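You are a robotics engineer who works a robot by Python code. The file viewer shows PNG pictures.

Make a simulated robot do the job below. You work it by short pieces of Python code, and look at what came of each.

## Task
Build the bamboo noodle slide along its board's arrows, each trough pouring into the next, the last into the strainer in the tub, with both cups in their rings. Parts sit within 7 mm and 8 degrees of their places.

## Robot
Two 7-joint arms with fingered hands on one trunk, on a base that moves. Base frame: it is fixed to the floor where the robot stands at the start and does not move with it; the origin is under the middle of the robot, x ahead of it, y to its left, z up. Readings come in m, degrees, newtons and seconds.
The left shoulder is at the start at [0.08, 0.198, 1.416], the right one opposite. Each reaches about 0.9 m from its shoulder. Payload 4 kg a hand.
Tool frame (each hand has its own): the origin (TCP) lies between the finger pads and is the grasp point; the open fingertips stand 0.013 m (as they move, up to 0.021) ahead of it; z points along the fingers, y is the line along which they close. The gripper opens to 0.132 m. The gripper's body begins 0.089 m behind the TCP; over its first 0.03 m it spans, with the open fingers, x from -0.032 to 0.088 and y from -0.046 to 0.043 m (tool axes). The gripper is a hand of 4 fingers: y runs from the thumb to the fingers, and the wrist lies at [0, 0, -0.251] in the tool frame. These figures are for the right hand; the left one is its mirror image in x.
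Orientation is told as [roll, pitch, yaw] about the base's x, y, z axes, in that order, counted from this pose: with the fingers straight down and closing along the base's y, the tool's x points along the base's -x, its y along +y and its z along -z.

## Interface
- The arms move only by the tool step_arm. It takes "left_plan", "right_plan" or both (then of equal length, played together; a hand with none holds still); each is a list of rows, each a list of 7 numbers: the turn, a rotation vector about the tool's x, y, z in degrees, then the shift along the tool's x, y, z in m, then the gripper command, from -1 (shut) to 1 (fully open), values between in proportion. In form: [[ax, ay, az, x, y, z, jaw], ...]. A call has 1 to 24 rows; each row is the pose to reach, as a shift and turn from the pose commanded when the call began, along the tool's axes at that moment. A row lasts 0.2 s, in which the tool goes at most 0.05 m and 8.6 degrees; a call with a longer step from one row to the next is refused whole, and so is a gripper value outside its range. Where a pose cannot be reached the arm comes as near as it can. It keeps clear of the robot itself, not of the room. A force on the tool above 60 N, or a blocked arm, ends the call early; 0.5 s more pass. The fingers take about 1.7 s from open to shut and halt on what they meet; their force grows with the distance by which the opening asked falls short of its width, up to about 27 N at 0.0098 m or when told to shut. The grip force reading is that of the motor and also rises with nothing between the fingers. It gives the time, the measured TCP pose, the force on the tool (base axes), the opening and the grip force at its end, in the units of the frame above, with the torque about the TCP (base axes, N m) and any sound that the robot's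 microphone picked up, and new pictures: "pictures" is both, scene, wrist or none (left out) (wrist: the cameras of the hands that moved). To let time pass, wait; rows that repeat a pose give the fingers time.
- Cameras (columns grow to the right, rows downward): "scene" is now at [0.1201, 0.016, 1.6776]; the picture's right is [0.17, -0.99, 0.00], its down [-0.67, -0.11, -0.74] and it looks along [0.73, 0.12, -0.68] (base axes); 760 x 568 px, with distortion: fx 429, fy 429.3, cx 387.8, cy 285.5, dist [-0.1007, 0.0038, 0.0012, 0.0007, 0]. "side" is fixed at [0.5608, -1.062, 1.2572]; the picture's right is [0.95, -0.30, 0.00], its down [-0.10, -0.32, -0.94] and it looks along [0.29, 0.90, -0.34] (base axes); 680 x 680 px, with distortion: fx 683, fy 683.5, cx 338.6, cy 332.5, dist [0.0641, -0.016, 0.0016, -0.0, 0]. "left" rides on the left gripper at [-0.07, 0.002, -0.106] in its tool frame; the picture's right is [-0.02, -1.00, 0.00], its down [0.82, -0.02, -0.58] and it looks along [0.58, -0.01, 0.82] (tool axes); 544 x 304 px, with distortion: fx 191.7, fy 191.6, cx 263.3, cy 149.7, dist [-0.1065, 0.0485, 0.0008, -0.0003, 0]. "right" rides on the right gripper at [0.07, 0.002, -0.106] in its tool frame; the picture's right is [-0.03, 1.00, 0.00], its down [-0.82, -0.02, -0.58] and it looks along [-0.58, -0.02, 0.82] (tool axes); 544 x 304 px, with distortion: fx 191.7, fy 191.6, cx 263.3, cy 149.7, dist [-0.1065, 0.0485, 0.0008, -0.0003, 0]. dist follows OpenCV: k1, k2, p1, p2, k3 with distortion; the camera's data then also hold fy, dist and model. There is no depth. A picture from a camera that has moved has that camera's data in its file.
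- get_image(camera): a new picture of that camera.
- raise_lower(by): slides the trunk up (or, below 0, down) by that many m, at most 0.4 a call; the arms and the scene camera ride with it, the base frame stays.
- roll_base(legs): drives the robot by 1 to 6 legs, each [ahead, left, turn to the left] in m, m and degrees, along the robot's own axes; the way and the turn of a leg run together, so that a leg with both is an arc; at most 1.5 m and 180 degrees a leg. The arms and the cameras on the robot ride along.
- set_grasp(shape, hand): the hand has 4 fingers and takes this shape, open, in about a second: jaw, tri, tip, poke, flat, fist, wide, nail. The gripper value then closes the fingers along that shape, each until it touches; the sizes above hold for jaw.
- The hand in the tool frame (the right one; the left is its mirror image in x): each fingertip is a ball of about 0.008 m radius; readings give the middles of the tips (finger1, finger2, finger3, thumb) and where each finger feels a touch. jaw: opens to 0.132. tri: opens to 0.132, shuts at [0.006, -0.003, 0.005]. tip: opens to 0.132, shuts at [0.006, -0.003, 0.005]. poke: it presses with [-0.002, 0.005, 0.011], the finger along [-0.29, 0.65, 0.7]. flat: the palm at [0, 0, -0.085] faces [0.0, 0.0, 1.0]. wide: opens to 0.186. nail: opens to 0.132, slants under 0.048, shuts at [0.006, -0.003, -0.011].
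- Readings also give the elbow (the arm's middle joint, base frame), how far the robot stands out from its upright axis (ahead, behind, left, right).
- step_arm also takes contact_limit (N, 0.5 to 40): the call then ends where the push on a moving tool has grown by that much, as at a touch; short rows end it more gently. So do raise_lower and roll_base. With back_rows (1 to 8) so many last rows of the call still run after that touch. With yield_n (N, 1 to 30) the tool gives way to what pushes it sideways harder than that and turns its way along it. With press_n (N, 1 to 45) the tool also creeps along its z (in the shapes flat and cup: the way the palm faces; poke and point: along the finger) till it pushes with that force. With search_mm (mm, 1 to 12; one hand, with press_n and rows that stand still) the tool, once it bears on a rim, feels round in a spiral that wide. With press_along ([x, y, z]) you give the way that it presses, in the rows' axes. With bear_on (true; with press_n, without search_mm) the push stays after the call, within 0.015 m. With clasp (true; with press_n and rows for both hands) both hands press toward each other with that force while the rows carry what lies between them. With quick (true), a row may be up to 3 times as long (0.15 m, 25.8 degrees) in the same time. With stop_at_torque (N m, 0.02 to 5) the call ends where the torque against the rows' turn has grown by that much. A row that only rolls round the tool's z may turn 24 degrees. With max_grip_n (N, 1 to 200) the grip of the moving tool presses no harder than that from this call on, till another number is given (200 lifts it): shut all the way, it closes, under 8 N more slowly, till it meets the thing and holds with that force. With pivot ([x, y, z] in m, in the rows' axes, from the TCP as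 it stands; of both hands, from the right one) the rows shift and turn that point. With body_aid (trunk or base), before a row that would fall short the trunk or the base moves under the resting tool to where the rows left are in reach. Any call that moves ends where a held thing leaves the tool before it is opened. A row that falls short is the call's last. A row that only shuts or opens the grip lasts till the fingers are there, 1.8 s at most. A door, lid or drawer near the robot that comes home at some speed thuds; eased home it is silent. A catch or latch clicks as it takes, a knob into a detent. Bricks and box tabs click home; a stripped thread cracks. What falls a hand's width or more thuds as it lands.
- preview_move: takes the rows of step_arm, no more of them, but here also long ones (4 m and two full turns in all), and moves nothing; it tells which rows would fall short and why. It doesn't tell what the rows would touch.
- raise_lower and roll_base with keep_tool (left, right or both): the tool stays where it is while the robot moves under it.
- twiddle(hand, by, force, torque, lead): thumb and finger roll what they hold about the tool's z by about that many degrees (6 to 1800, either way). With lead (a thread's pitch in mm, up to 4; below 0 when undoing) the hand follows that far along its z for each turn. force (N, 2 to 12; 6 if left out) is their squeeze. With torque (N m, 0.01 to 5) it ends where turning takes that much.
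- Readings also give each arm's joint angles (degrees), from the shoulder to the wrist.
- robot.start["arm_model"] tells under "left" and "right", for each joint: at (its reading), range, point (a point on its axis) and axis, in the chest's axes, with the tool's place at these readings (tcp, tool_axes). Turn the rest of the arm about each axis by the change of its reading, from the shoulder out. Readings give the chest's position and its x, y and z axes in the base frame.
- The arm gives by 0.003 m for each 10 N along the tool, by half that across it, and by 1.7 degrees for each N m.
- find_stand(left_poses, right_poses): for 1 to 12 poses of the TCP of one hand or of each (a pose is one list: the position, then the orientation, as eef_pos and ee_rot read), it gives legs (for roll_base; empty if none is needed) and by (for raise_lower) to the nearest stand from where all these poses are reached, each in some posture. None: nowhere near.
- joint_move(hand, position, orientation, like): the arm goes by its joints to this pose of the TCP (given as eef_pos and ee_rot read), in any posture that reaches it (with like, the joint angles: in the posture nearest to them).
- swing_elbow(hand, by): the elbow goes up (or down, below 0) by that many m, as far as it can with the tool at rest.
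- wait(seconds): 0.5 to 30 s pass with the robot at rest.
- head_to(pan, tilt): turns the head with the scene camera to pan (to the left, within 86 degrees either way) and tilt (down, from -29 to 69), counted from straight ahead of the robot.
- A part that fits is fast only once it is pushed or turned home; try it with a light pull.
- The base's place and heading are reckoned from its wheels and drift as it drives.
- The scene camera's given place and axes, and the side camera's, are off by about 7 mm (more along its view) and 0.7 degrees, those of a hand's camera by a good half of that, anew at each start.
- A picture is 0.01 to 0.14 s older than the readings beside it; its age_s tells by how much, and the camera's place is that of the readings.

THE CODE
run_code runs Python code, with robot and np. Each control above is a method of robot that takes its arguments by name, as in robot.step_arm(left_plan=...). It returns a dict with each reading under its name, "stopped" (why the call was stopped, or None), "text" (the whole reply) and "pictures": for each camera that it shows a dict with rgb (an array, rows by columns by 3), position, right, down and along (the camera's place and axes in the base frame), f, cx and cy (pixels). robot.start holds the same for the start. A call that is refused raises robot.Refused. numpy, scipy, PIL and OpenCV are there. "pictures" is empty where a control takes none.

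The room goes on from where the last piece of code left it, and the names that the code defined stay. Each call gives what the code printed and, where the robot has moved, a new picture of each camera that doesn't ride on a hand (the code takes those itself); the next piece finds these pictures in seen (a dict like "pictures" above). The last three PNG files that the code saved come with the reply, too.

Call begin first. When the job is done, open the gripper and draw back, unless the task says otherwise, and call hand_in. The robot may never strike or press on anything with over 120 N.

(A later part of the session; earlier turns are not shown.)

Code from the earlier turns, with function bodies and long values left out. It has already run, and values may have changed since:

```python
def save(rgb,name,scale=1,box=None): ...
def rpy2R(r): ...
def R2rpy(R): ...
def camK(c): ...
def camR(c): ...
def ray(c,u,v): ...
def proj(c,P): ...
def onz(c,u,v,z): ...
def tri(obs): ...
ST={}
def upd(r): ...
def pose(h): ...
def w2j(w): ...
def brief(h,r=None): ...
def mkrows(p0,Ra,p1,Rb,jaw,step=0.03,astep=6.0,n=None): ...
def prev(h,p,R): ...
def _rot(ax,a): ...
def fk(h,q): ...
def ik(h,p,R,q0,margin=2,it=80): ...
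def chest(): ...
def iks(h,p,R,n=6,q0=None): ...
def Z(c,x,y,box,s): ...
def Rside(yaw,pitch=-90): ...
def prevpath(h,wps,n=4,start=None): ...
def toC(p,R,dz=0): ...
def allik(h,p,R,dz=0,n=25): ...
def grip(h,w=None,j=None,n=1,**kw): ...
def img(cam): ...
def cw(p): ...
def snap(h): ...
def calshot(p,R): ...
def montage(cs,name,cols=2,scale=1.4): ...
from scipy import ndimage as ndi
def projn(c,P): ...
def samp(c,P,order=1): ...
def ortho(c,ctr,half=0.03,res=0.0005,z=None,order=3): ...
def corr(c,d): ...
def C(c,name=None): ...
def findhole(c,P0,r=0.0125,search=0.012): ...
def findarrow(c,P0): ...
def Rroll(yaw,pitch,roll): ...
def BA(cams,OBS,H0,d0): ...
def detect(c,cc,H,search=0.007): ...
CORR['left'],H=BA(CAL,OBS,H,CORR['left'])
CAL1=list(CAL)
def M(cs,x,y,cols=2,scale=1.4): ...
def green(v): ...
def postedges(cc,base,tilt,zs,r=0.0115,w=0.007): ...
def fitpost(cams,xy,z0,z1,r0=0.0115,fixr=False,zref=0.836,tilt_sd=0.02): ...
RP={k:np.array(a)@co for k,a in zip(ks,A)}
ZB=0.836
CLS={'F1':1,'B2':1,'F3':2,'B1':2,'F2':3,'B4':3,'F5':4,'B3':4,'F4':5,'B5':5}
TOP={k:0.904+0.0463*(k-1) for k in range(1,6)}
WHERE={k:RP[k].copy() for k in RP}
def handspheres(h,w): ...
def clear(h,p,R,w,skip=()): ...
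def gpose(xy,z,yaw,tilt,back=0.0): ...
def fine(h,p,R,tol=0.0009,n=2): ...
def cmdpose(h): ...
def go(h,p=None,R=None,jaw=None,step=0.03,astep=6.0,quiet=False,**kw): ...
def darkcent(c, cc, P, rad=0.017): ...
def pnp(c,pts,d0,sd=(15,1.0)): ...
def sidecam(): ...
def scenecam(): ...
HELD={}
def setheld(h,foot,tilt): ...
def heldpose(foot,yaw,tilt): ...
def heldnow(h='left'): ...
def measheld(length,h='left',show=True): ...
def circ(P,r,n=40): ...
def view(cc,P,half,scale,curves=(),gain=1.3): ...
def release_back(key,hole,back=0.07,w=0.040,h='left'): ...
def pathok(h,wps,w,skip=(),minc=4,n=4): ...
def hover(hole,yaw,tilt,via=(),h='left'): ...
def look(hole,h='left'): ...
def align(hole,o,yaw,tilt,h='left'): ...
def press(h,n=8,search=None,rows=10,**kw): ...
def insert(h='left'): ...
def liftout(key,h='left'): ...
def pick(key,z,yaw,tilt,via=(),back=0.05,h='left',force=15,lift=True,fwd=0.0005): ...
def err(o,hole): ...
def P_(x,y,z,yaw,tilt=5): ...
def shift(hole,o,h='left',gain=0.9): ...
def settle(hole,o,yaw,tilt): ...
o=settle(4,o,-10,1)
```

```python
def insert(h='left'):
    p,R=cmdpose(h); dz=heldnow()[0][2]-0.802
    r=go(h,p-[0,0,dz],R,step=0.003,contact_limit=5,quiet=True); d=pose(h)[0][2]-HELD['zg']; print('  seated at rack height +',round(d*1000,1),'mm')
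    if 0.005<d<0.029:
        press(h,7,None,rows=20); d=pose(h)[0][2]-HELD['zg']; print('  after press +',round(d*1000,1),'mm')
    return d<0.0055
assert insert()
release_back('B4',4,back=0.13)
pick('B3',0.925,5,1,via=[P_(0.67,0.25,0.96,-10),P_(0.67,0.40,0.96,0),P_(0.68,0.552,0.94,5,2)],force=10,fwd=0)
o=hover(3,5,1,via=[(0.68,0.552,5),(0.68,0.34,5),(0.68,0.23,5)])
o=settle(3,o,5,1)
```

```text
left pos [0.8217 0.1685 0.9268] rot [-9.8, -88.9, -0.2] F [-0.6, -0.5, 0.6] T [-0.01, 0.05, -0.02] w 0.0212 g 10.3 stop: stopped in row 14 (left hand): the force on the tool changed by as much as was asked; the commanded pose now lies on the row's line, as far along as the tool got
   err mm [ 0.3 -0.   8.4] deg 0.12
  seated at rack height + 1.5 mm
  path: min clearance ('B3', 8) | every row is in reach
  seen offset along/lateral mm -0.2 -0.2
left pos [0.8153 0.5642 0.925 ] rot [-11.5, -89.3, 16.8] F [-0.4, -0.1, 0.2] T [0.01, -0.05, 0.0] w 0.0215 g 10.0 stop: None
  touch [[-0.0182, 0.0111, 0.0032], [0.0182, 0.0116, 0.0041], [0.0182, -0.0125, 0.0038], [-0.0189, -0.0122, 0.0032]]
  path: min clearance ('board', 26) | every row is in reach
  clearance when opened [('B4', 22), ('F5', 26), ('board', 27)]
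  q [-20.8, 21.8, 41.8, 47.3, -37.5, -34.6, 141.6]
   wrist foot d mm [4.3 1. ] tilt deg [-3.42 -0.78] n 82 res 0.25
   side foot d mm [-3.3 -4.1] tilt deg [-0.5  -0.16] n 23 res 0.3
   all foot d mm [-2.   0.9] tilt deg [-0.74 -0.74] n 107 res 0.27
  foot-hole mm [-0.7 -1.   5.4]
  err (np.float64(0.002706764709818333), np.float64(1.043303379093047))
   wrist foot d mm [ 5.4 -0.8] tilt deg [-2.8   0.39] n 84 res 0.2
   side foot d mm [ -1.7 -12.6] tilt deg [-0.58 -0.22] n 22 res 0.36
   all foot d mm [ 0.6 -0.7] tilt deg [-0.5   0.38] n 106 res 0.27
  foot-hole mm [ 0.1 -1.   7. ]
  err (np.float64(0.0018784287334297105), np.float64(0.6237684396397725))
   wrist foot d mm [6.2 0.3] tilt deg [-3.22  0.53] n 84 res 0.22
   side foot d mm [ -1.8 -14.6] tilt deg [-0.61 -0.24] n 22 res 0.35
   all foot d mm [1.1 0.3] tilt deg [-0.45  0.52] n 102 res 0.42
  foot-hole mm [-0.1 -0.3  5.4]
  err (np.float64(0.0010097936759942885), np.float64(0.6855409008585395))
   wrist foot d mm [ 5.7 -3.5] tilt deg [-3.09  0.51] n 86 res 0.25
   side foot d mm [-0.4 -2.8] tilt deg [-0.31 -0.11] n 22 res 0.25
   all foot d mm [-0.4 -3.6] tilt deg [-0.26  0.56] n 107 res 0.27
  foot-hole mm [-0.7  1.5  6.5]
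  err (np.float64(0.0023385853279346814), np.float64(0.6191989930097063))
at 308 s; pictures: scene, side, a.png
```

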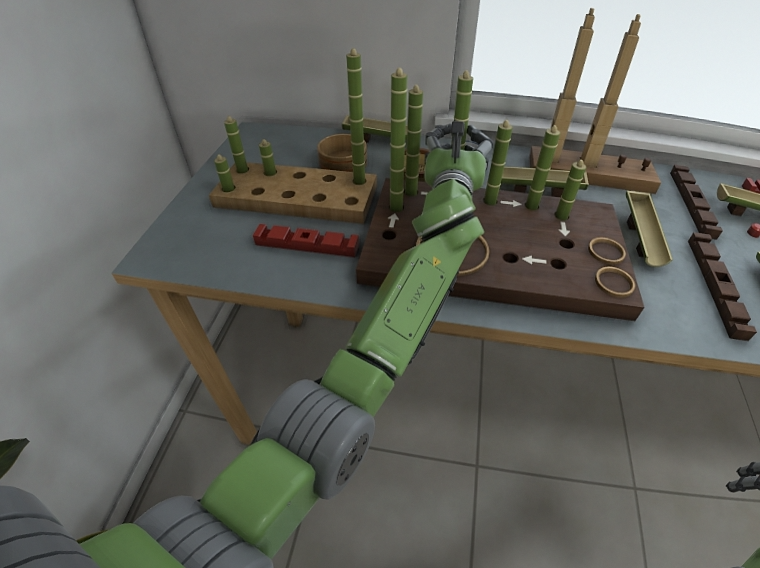

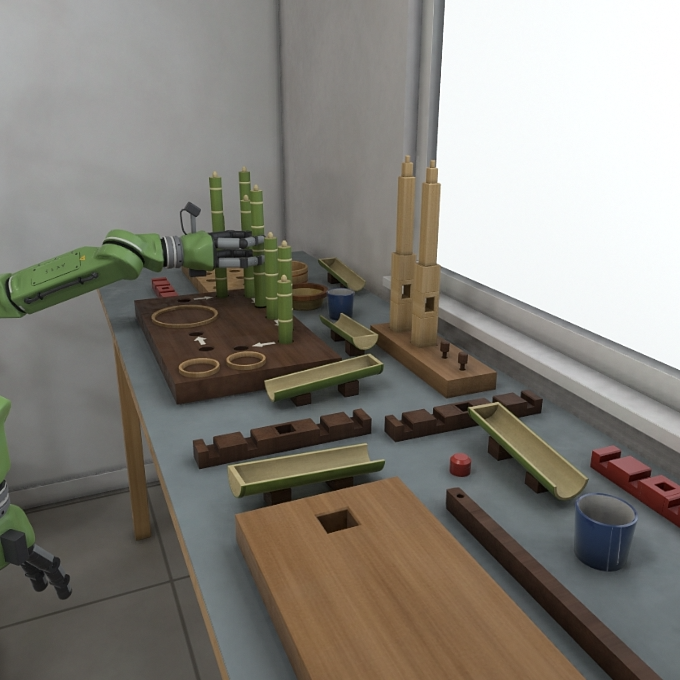

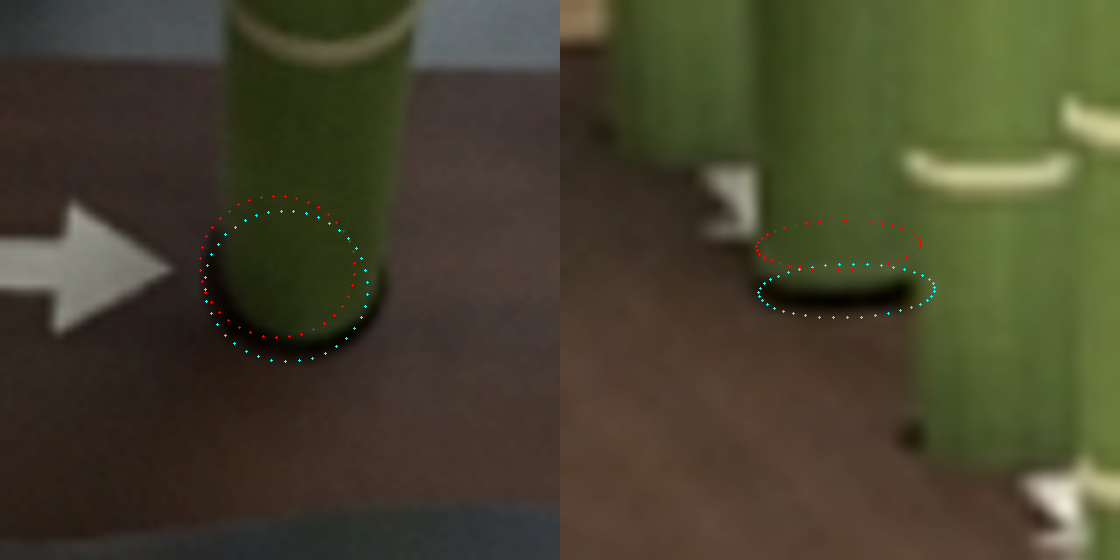

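```python
p,R=cmdpose('left'); go('left',p+[0.0003,0.0009,0],R,quiet=True)
assert insert()
release_back('B3',3,back=0.15)
wps=[P_(0.66,0.40,0.96,0),P_(0.66,0.60,0.95,5),P_(0.67,0.68,0.91,5,8)]
assert pathok('left',wps,0.04)
for a,b in wps: go('left',a,b,quiet=True)
print(ST['left_joint angles'],ST['left_elbow'])
c=snap('left'); cc=C(c)
cv=[]
for k in ('F1','B1','B2'):
    cv+=[(circ(np.r_[RP[k],0.834],0.0126),(0,255,255)),(circ(np.r_[RP[k],TOP[CLS[k]]-0.012],0.0117),(255,0,0))]
save(view(cc,np.r_[RP['F1'],0.86],(130,110),5,cv),'a.png')
```

```text
left pos [0.8162 0.2437 0.9279] rot [-33.4, -88.2, 38.5] F [-0.1, -0.1, 1.8] T [-0.02, -0.01, -0.02] w 0.0219 g 9.9 stop: stopped in row 14 (left hand): the force on the tool changed by as much as was asked; the commanded pose now lies on the row's line, as far along as the tool got
   err mm [ 0.1 -0.5  9.9] deg 0.05
  seated at rack height + 2.9 mm
  path: min clearance ('board', 38) | every row is in reach
[33.7, 5.1, 50.7, 57.5, 64.2, -53.0, 58.7] [0.1898, 0.4751, 0.8617]
at 326 s; pictures: scene, side, a.png
```

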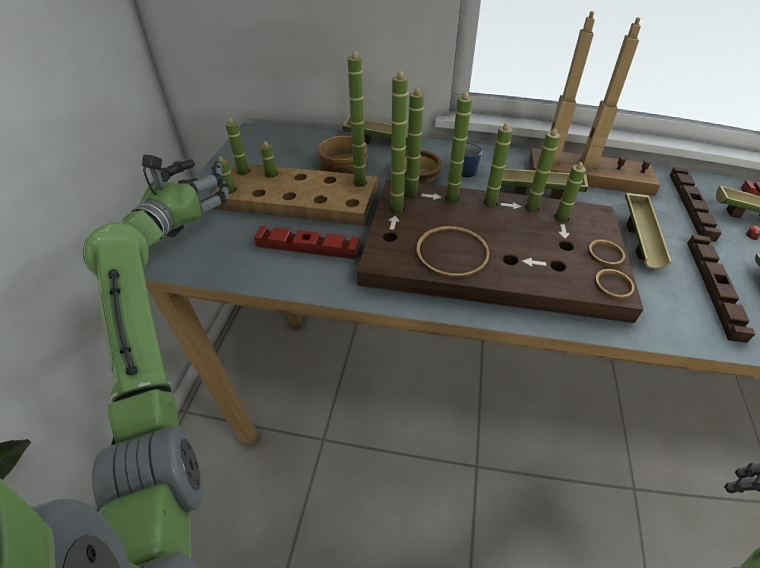

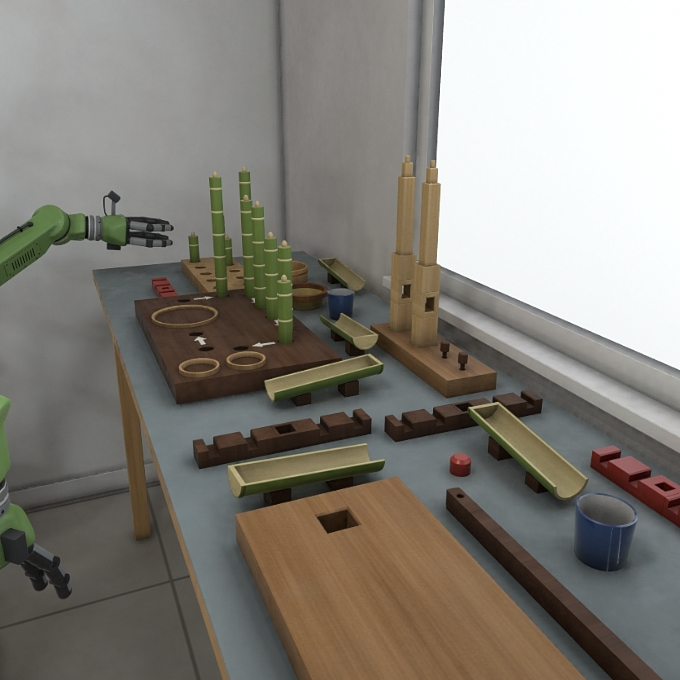

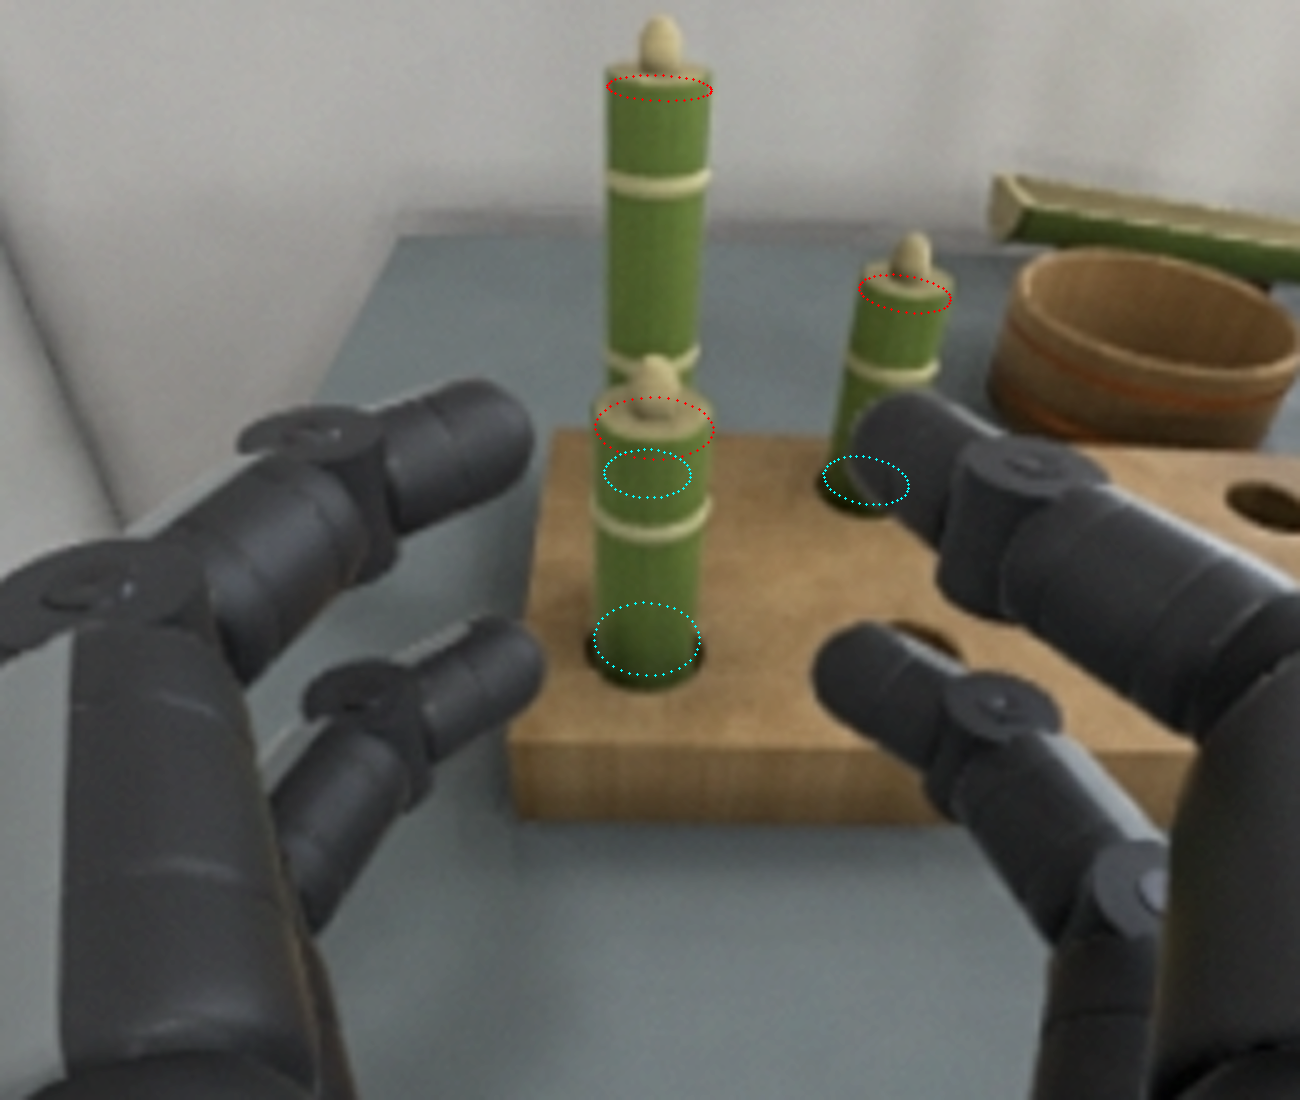

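```python
def V(cc,P,half,scale,x,y):
    u,v=np.round(projn(cc,np.array(P))).astype(int); hx,hy=(half,half) if np.isscalar(half) else half
    return (cc,u-hx+(x+.5)/scale-.5,v-hy+(y+.5)/scale-.5)
a=onz(*V(cc,np.r_[RP['F1'],0.86],(130,110),5,511,742),0.830); print('rack FL',a)
o_,d_=ray(*V(cc,np.r_[RP['F1'],0.86],(130,110),5,519,820)); print('rack foot',o_+d_*(a[0]-o_[0])/d_[0])
s=scenecam(); sc=C(s); print(np.round(projn(sc,H[[0,7,8,9]]),1))
save(s['rgb'],'a.png',2.6,(100,100,680,360))
ZT=0.80
for nm,uv,z in [('table FL',(144,279),ZT),('table F',(700,356),ZT),('board FL',(358,272),ZB),('board FR',(643,308),ZB),('board BR',(612,205),ZB),('rack FR',(367,211),.83),('red L',(256,238),.82),('red R',(357,247),.82),('red back L',(260,227),.82)]: print(nm,onz(sc,*uv,z))
```

```text
rack FL [0.7051 0.7139 0.83  ]
rack foot [0.7051 0.7142 0.8008]
[[390.7 236.7]
 [565.9 245.9]
 [557.8 265.9]
 [510.6 259.7]]
table FL [0.4903 0.7293 0.8   ]
table F [ 0.5801 -0.1981  0.8   ]
board FL [0.5751 0.357  0.836 ]
board FR [ 0.6224 -0.0959  0.836 ]
board BR [ 0.8933 -0.0718  0.836 ]
rack FR [0.7405 0.3928 0.83  ]
red L [0.6224 0.5691 0.82  ]
red R [0.6486 0.3833 0.82  ]
red back L [0.6529 0.5765 0.82  ]
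at 326 s; pictures: a.png
```

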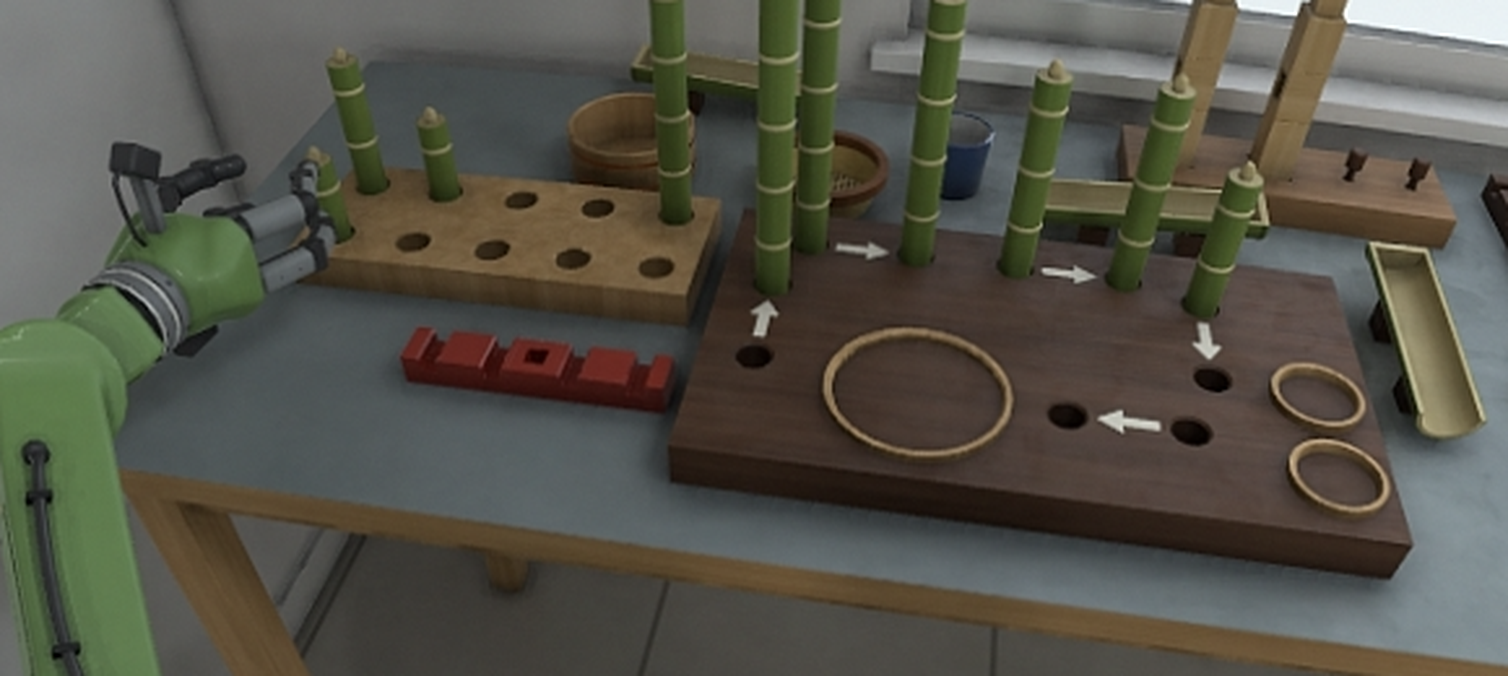

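```python
from scipy.optimize import minimize
cams1=[C(c) for c in CAL1]
def ringfit(cams,x0):
    th=np.linspace(0,2*np.pi,90,endpoint=False)
    ims=[ndi.gaussian_filter(np.clip(c['rgb'][...,0].astype(float)*0.5+c['rgb'][...,1]*0.5-c['rgb'][...,2]*0.7,0,None),0.6) for c in cams]
    def f(x):
        P=np.c_[x[0]+x[3]*np.cos(th),x[1]+x[3]*np.sin(th),np.full(90,x[2])]*0.001; t=0
        for c,im in zip(cams,ims):
            uv=projn(c,P); t+=ndi.map_coordinates(im,[uv[:,1],uv[:,0]],order=1,mode='constant').sum()
        return -t
    best=min((minimize(f,np.array(x0)*1000+d,method='Nelder-Mead',options=dict(xatol=.02,fatol=.5,initial_simplex=np.array(x0)*1000+d+np.vstack([np.zeros(4),2*np.eye(4)]))) for d in ([0,0,0,0],[2,0,0,0],[-2,0,0,0],[0,2,0,0],[0,-2,0,0])),key=lambda r:r.fun)
    return best.x*0.001
RING={}
for nm,x0 in (('tub',[0.668,0.214,0.843,0.061]),('c1',[0.738,-0.046,0.845,0.031]),('c2',[0.662,-0.053,0.845,0.031])):
    RING[nm]=ringfit(cams1,x0); print(nm,RING[nm])
c=cams1[11]; cv=[(circ(RING[k][:3],RING[k][3],60),(0,255,255)) for k in RING]+[(circ(np.r_[RING[k][:2],ZB],RING[k][3]-0.002,60),(255,0,0)) for k in RING]
save(np.hstack([view(cams1[9],RING['c1'][:3],(70,60),5,cv),view(cams1[5],RING['tub'][:3],(70,60),5,cv)]),'a.png')
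```

```text
tub [0.6647 0.2158 0.8414 0.0592]
c1 [ 0.7333 -0.0439  0.8443  0.0288]
c2 [ 0.6593 -0.0518  0.843   0.029 ]
at 326 s; pictures: a.png
```

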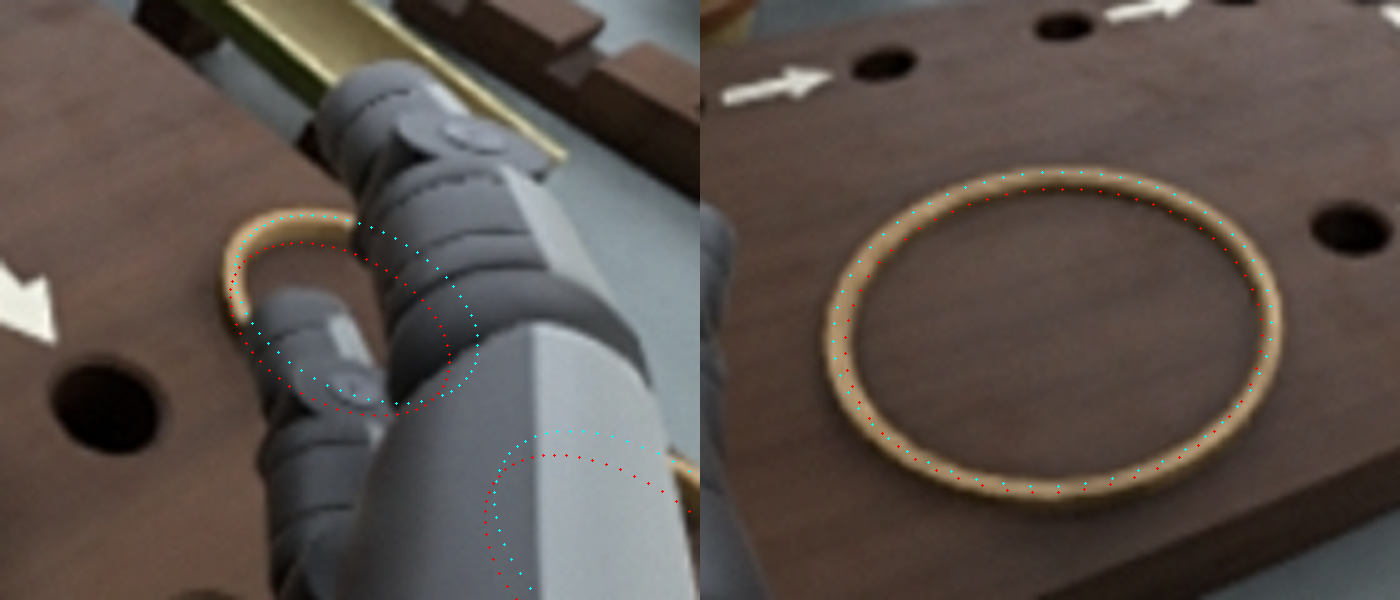

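```python
TH=np.radians(5.3); EX=np.array([np.cos(TH),np.sin(TH)]); EY=np.array([-np.sin(TH),np.cos(TH)])
TOP={k:0.9075+0.0463*(k-1) for k in range(1,6)}
BOX={'table':([0.484,0.80],0.58,1.95,0.80),'board':([0.5751,0.357],0.272,0.456,0.836),'rack':([0.7051,0.7139],0.135,0.323,0.830),'red':([0.618,0.574],0.036,0.197,0.823)}
EXTRA={}
def clearP(P,rad,skip=()):
    out={}
    for k,xy in WHERE.items():
        if k in skip: continue
        dd=np.linalg.norm(P[:,:2]-xy,axis=1)
        out[k]=np.min(np.minimum(np.hypot(np.maximum(dd-0.012,0),np.maximum(P[:,2]-(TOP[CLS[k]]-0.011),0)),np.hypot(np.maximum(dd-0.005,0),np.maximum(P[:,2]-TOP[CLS[k]]-0.002,0)))-rad)
    for k,(o,lx,ly,z) in BOX.items():
        if k in skip: continue
        u=(P[:,:2]-o)@EX; v=-(P[:,:2]-o)@EY
        out[k]=np.min(np.sqrt(np.maximum(np.maximum(-u,u-lx),0)**2+np.maximum(np.maximum(-v,v-ly),0)**2+np.maximum(P[:,2]-z,0)**2)-rad)
    for k,g in RING.items():
        out['ring'+k]=np.min(np.hypot(np.maximum(np.abs(np.linalg.norm(P[:,:2]-g[:2],axis=1)-g[3])-0.0025,0),np.maximum(P[:,2]-g[2]-0.0005,0))-rad)
    for k,f in EXTRA.items():
        if k not in skip: out[k]=np.min(f(P)-rad)
    return [(k,round(float(v)*1000)) for k,v in sorted(out.items(),key=lambda a:a[1])[:3]]
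def clear(h,p,R,w,skip=()):
    S=handspheres(h,w); return clearP(np.array(p)+S[:,:3]@R.T,S[:,3],skip)
for tilt in (2,4):
    print('F1',tilt,clear('left',*gpose(RP['F1'],0.871,5,tilt),0.04,['F1']),'B2',clear('left',*gpose(RP['B2'],0.871,10,tilt),0.04,['B2','F1','B1']))
    for yaw in (-10,0,10): print('   h10',yaw,clear('left',*gpose(H[9],0.872,yaw,tilt),0.038),'h9',clear('left',*gpose(H[8],0.872,yaw,tilt),0.038))
pick('F1',0.871,5,3,force=10,fwd=0)
c,sd,o=measheld(0.098); save(c['rgb'],'a.png',2)
for yaw in (-10,-5,0):
    wps=[heldpose(np.r_[v[:2],0.885],v[2],3) for v in [(0.68,0.68,5),(0.66,0.34,0),(0.66,0.13,yaw)]]+[heldpose(np.r_[H[9][:2],0.862],yaw,3),heldpose(np.r_[H[9][:2],0.809],yaw,3)]
    print(yaw); pathok('left',wps,0.024,['F1'])
```

```text
F1 2 [('rack', 14), ('table', 16), ('B1', 53)] B2 [('rack', 10), ('table', 15), ('red', 15)]
   h10 -10 [('ringtub', 3), ('board', 8), ('table', 23)] h9 [('board', 8), ('ringc2', 19), ('table', 23)]
   h10 0 [('ringtub', 3), ('board', 8), ('table', 23)] h9 [('board', 8), ('ringc2', 10), ('table', 23)]
   h10 10 [('ringtub', 5), ('board', 8), ('table', 23)] h9 [('ringc2', 3), ('board', 8), ('table', 23)]
F1 4 [('rack', 15), ('table', 24), ('B1', 52)] B2 [('rack', 14), ('red', 20), ('table', 24)]
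   h10 -10 [('ringtub', 4), ('board', 10), ('table', 27)] h9 [('board', 10), ('ringc2', 20), ('table', 27)]
   h10 0 [('ringtub', 4), ('board', 10), ('table', 27)] h9 [('board', 10), ('ringc2', 11), ('table', 27)]
   h10 10 [('ringtub', 5), ('board', 10), ('table', 27)] h9 [('ringc2', 4), ('board', 10), ('table', 27)]
  path: min clearance ('F1', 8) | every row is in reach
  seen offset along/lateral mm 2.5 0.9
left pos [0.7357 0.6881 0.8712] rot [-0.4, -87.3, 5.3] F [0.2, 0.7, 0.4] T [0.02, -0.04, 0.0] w 0.0179 g 10.2 stop: None
  touch [[-0.0186, 0.0138, 0.0042], [0.0175, 0.0134, 0.0046], [0.0194, -0.0113, 0.0037], [-0.0178, -0.0096, 0.0045]]
   wrist foot d mm [0.7 0.4] tilt deg [-1.74  1.96] n 35 res 0.12
   side foot d mm [ 0.1 -2.1] tilt deg [-1.32  0.03] n 18 res 0.49
   all foot d mm [0.5 0.4] tilt deg [-1.18  2.01] n 54 res 0.19
-10
  path: min clearance ('ringtub', 2) | every row is in reach
-5
  path: min clearance ('ringtub', 2) | every row is in reach
0
  path: min clearance ('ringtub', 3) | every row is in reach
at 334 s; pictures: scene, side, a.png
```

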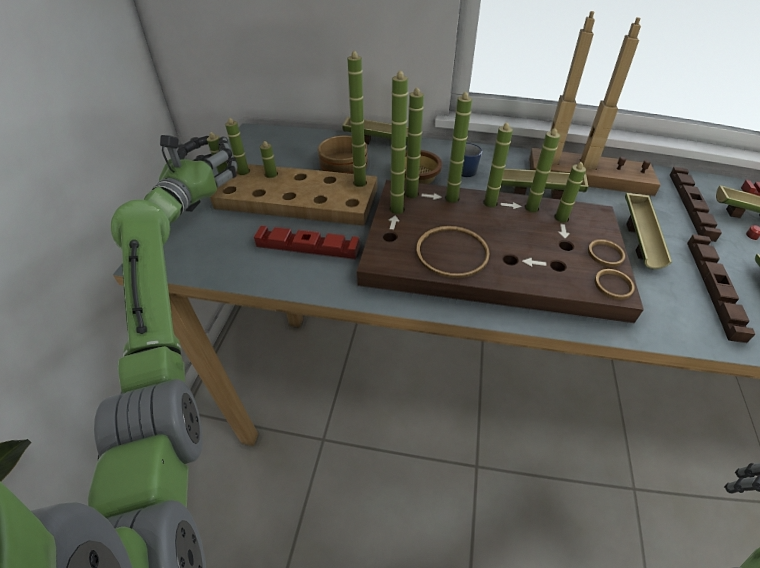

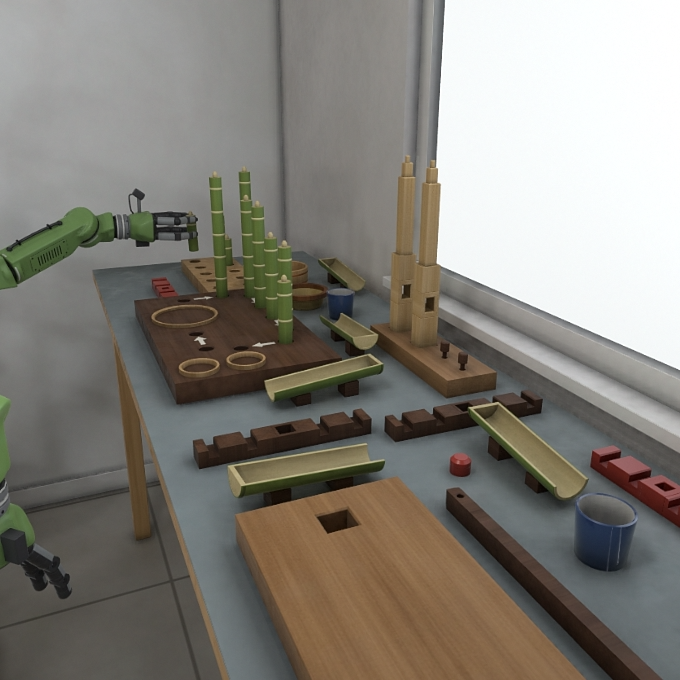

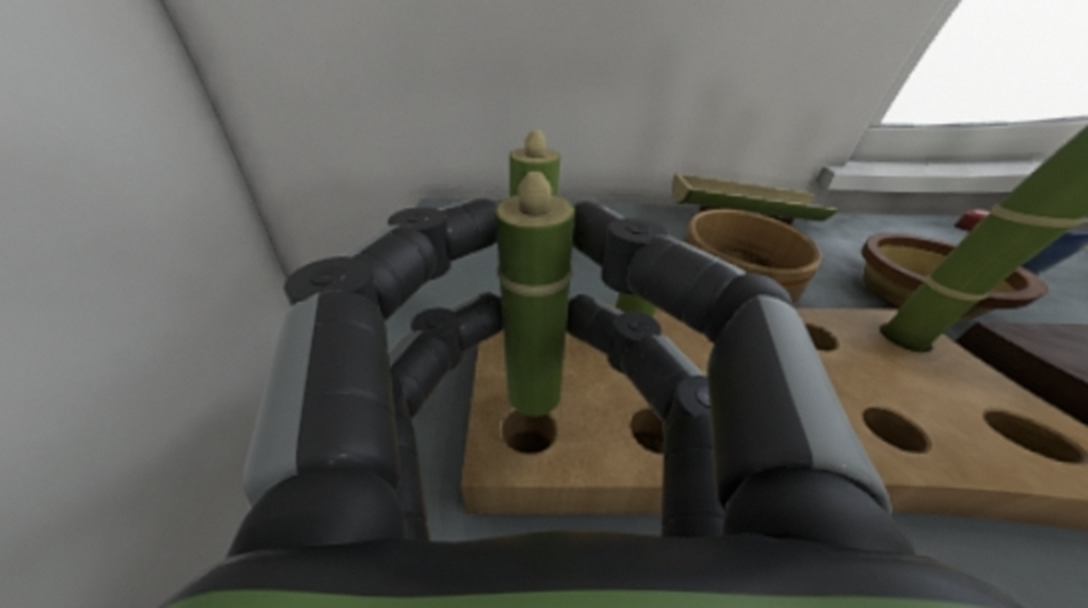

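```python
def hover(hole,yaw,tilt,via=(),h='left',minc=4):
    key=HELD['key']; wps=[heldpose(np.r_[v[:2],0.872 if len(v)<4 else v[3]],v[2],tilt) for v in via]+[heldpose(np.r_[H[hole][:2],0.862],yaw,tilt)]
    p3,R3=heldpose(np.r_[H[hole][:2],ZB+0.006],yaw,tilt)
    assert pathok(h,wps+[(p3-[0,0,0.032],R3)],0.024,[key],minc=minc), 'path'
    print('  clearance when opened',clear(h,p3-[0,0,0.031],R3,0.040,[key]))
    for a,b in wps: go(h,a,b,step=0.02,astep=4,quiet=True)
    go(h,p3,R3,step=0.008,contact_limit=4,quiet=True); print('  q',ST[h+'_joint angles'])
    return look(hole)
o=hover(9,0,3,via=[(0.68,0.68,5,.885),(0.66,0.34,0,.885),(0.66,0.13,0,.885)],minc=1)
o=settle(9,o,0,3)
```

```text
path: min clearance ('ringtub', 4) | every row is in reach
  clearance when opened [('ringtub', 4), ('board', 10), ('table', 26)]
  q [-38.6, -1.8, 49.7, 64.4, -44.3, -48.4, 153.7]
   wrist foot d mm [-1.4 -0.5] tilt deg [-0.84  1.57] n 31 res 0.11
   side foot d mm [ -1.6 -12.8] tilt deg [-0.97 -0.09] n 23 res 0.37
   all foot d mm [-0.6 -0.5] tilt deg [-0.44  1.62] n 52 res 0.2
  foot-hole mm [-0.1  0.2  6.3]
  err (np.float64(0.0008447572898780587), np.float64(1.6746577968943994))
   wrist foot d mm [-1.1 -0.9] tilt deg [-0.44  0.5 ] n 35 res 0.2
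   side foot d mm [ -1.9 -18.5] tilt deg [-0.63 -0.07] n 19 res 0.2
   all foot d mm [-0.2 -1. ] tilt deg [-0.93  0.54] n 53 res 0.24
  foot-hole mm [ 0.8 -0.4  6.2]
  err (np.float64(0.0015413173797377221), np.float64(1.077180647917388))
   wrist foot d mm [-0.4  0.7] tilt deg [-0.39  0.51] n 32 res 0.14
   side foot d mm [-0.1 -4.6] tilt deg [-0.6  -0.06] n 20 res 0.33
   all foot d mm [0.3 0.7] tilt deg [-0.6   0.54] n 53 res 0.19
  foot-hole mm [-0.4  0.3  5.8]
  err (np.float64(0.0010091496593114945), np.float64(0.8014926471972935))
   wrist foot d mm [-1.9  0.4] tilt deg [-0.24  0.52] n 35 res 0.19
   side foot d mm [ -2.2 -13.8] tilt deg [-0.43 -0.08] n 21 res 0.24
   all foot d mm [-0.8  0.3] tilt deg [-0.44  0.57] n 54 res 0.25
  foot-hole mm [ 0.5 -0.2  5.3]
  err (np.float64(0.00031131968697176843), np.float64(0.7240217274807886))
at 346 s; pictures: scene, side, a.png
```

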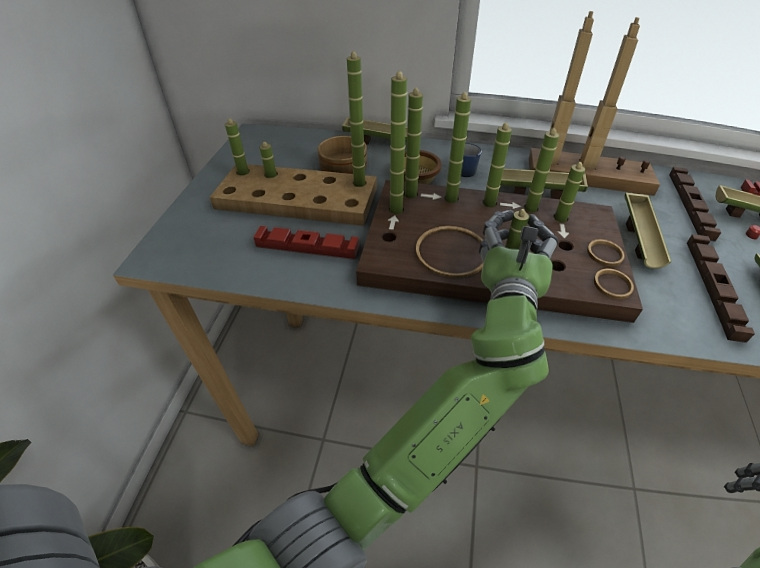

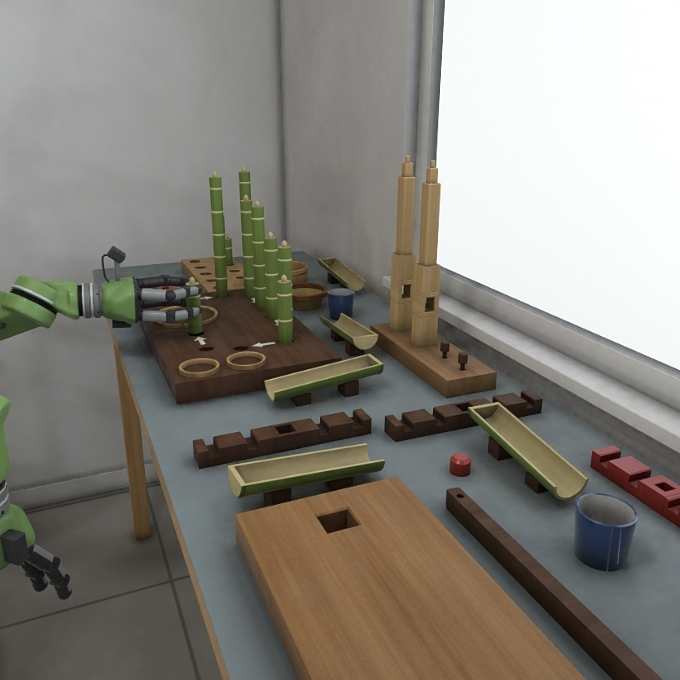

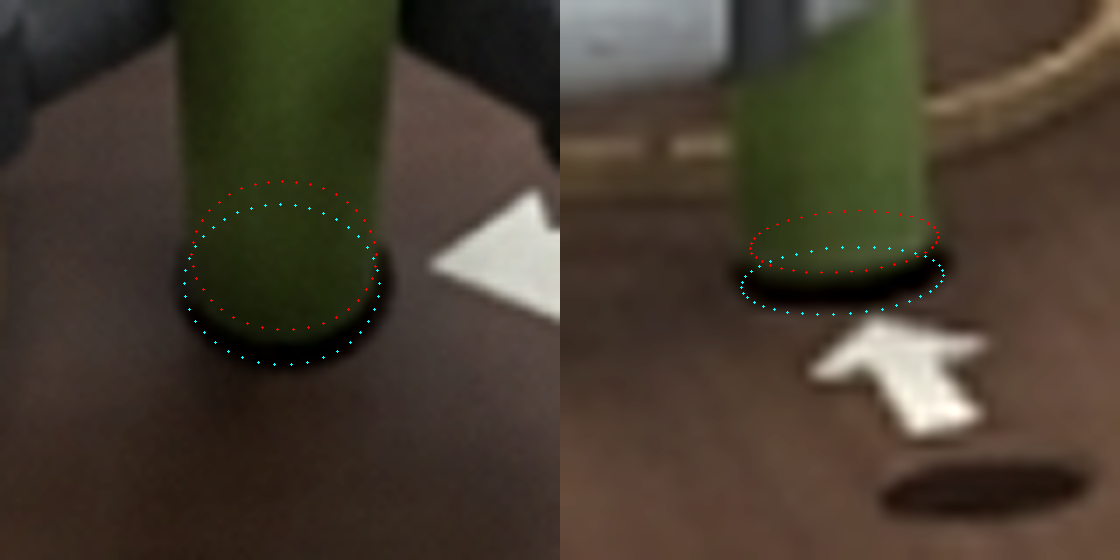

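```python
assert insert()
release_back('F1',9,back=0.045,w=0.038)
pick('B1',0.908,8,1,via=[P_(0.625,0.12,0.96,0),P_(0.66,0.34,0.96,0),P_(0.69,0.675,0.93,8,2)],force=10,fwd=0.0005)
o=hover(7,-4,1,via=[(0.68,0.675,5,.885),(0.66,0.34,0,.93),(0.66,0.04,-4,.93),(0.70,0.028,-4,.885)])
o=settle(7,o,-4,1)
```

```text
left pos [0.6726 0.1192 0.8729] rot [23.0, -86.3, -22.8] F [2.0, 0.3, 0.6] T [0.04, -0.02, 0.01] w 0.0168 g 9.9 stop: stopped in row 14 (left hand): the force on the tool changed by as much as was asked; the commanded pose now lies on the row's line, as far along as the tool got
   err mm [-0.1  0.6  8.2] deg 0.05
  seated at rack height + 1.7 mm
  path: min clearance ('B1', 8) | every row is in reach
  seen offset along/lateral mm 2.8 -0.4
left pos [0.8062 0.6929 0.9085] rot [8.9, -88.8, -0.7] F [0.1, 1.1, -0.1] T [0.05, 0.0, 0.01] w 0.0163 g 10.1 stop: None
  touch [[-0.019, 0.0143, 0.0042], [0.0182, 0.0139, 0.0038], [0.0194, -0.0096, 0.0025], [-0.018, -0.0088, 0.0042]]
  path: min clearance ('board', 23) | every row is in reach
  clearance when opened [('F1', 23), ('board', 24), ('ringc1', 39)]
  q [-41.7, 24.6, 37.1, 46.2, -51.8, -43.3, 159.3]
   wrist foot d mm [ 3.3 -3.8] tilt deg [-3.61  2.91] n 47 res 0.19
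   side foot d mm [ -2.5 -25.1] tilt deg [-2.12  0.05] n 36 res 0.28
   all foot d mm [ 0.9 -3.5] tilt deg [-2.   2.7] n 83 res 0.28
  foot-hole mm [-0.4 -0.3  6.5]
  err (np.float64(0.0038044152697583418), np.float64(3.360071905637328))
   wrist foot d mm [ 7.  -0.7] tilt deg [-6.07  0.71] n 55 res 0.25
   side foot d mm [ -4.9 -28.1] tilt deg [ 0.32 -0.12] n 36 res 0.28
   all foot d mm [-0.2  0.1] tilt deg [ 0.12 -0.01] n 85 res 0.39
  foot-hole mm [-1.1 -0.7  6.6]
  err (np.float64(0.001353766508107474), np.float64(0.12121758429051062))
   wrist foot d mm [ 7.5 -1.3] tilt deg [-7.02  1.09] n 53 res 0.22
   side foot d mm [ -3.7 -24.7] tilt deg [ 0.   -0.07] n 36 res 0.24
   all foot d mm [ 0.4 -0.5] tilt deg [-0.2  0.2] n 86 res 0.37
  foot-hole mm [-0.2  1.2  6.6]
  err (np.float64(0.0007298514179908955), np.float64(0.277388825401575))
at 383 s; pictures: scene, side, a.png
```

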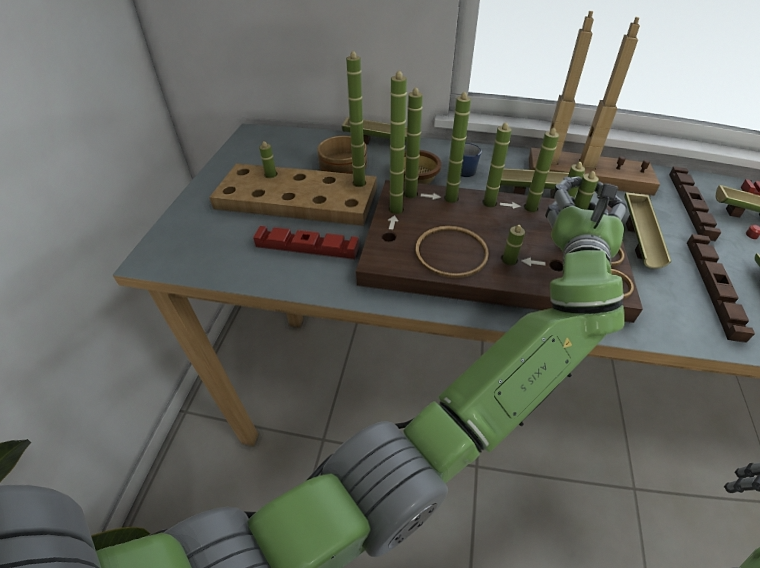

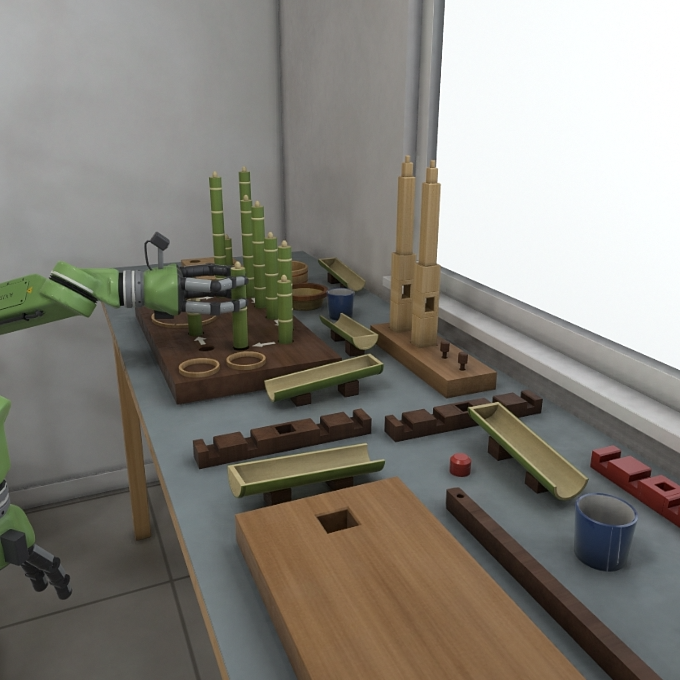

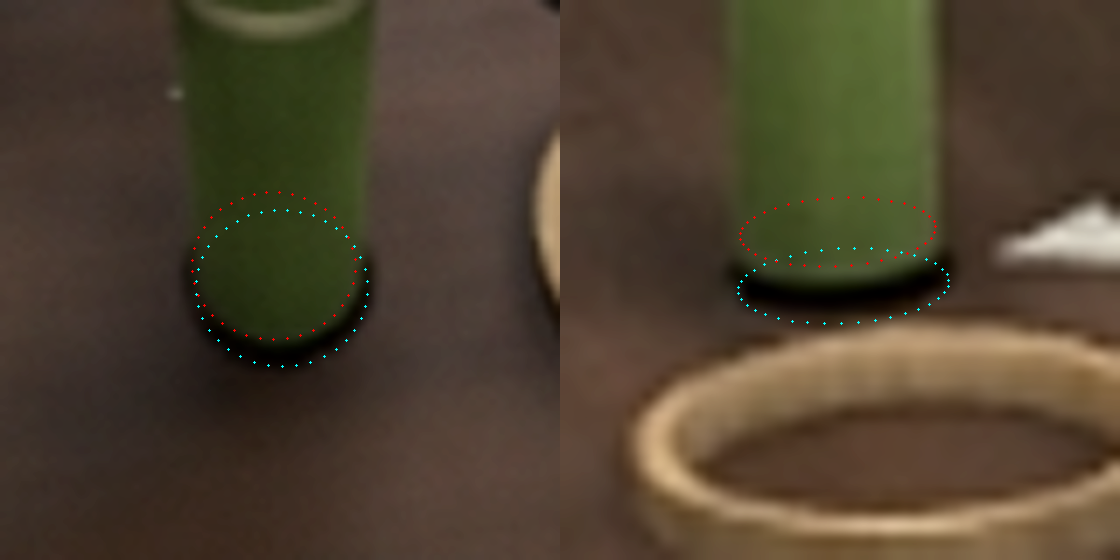

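```python
assert insert()
release_back('B1',7,back=0.06,w=0.038)
pick('B2',0.871,10,3,via=[P_(0.66,0.035,0.97,-4),P_(0.66,0.34,0.97,0),P_(0.68,0.60,0.94,10,3),P_(0.735,0.615,0.90,10,3)],force=10,fwd=0.0,back=0.04)
o=hover(8,-3,3,via=[(0.72,0.61,10,.89),(0.66,0.34,0,.93),(0.655,0.04,-3,.93),(0.67,0.04,-3,.885)])
o=settle(8,o,-3,3)
```

```text
left pos [0.7386 0.0236 0.911 ] rot [40.0, -85.7, -43.8] F [0.5, -0.2, 1.3] T [0.01, -0.02, 0.02] w 0.0182 g 9.7 stop: stopped in row 14 (left hand): the force on the tool changed by as much as was asked; the commanded pose now lies on the row's line, as far along as the tool got
   err mm [-0.5  0.4  9.6] deg 0.16
  seated at rack height + 2.5 mm
  path: min clearance ('red', 6) | every row is in reach
  seen offset along/lateral mm 2.8 -0.8
left pos [0.8104 0.6291 0.8699] rot [1.3, -86.8, 8.4] F [-0.3, -0.5, 0.4] T [-0.02, -0.02, 0.0] w 0.0191 g 9.5 stop: None
  touch [[-0.0184, 0.0139, 0.0052], [0.0179, 0.0115, 0.0056], [0.0196, -0.0108, 0.0055], [-0.0179, -0.0112, 0.0036]]
  path: min clearance ('board', 8) | every row is in reach
  clearance when opened [('board', 9), ('ringc2', 13), ('F1', 19)]
  q [-44.8, 9.5, 43.4, 55.4, -51.0, -49.1, 161.5]
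   wrist foot d mm [0.7 0.1] tilt deg [-1.49  0.61] n 34 res 0.24
   side foot d mm [  1.2 -13.6] tilt deg [-1.83 -0.06] n 21 res 0.27
   all foot d mm [ 2.7 -0.2] tilt deg [-2.02  0.79] n 49 res 0.17
  foot-hole mm [-0.7  0.2  6. ]
  err (np.float64(0.001954548520365438), np.float64(2.1669348943153026))
   wrist foot d mm [-0.7 -0.5] tilt deg [-0.12 -0.02] n 34 res 0.15
   side foot d mm [ -5.3 -29.8] tilt deg [-0.01 -0.15] n 22 res 0.27
   all foot d mm [-1.9 -0.3] tilt deg [-0.28 -0.13] n 51 res 0.31
  foot-hole mm [ 1.3 -1.1  6.9]
  err (np.float64(0.0014667433865142017), np.float64(0.3055961678650344))
   wrist foot d mm [ 1.7 -0.7] tilt deg [-0.24  0.01] n 35 res 0.22
   side foot d mm [ -2.6 -33.5] tilt deg [ 0.29 -0.1 ] n 20 res 0.24
   all foot d mm [ 1.3 -0.7] tilt deg [-0.06  0.05] n 53 res 0.32
  foot-hole mm [-1.2  1.8  5.6]
  err (np.float64(0.0011509269439472609), np.float64(0.07751409244713371))
   wrist foot d mm [0.5 2.6] tilt deg [-0.72  0.07] n 32 res 0.14
   side foot d mm [-2.  -9.3] tilt deg [ 0.98 -0.23] n 19 res 0.45
   all foot d mm [-0.5  2.6] tilt deg [0.32 0.06] n 48 res 0.26
  foot-hole mm [ 0.5 -2.6  6.9]
  err (np.float64(3.97659213814804e-05), np.float64(0.3283897936553655))
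at 421 s; pictures: scene, side, a.png
```

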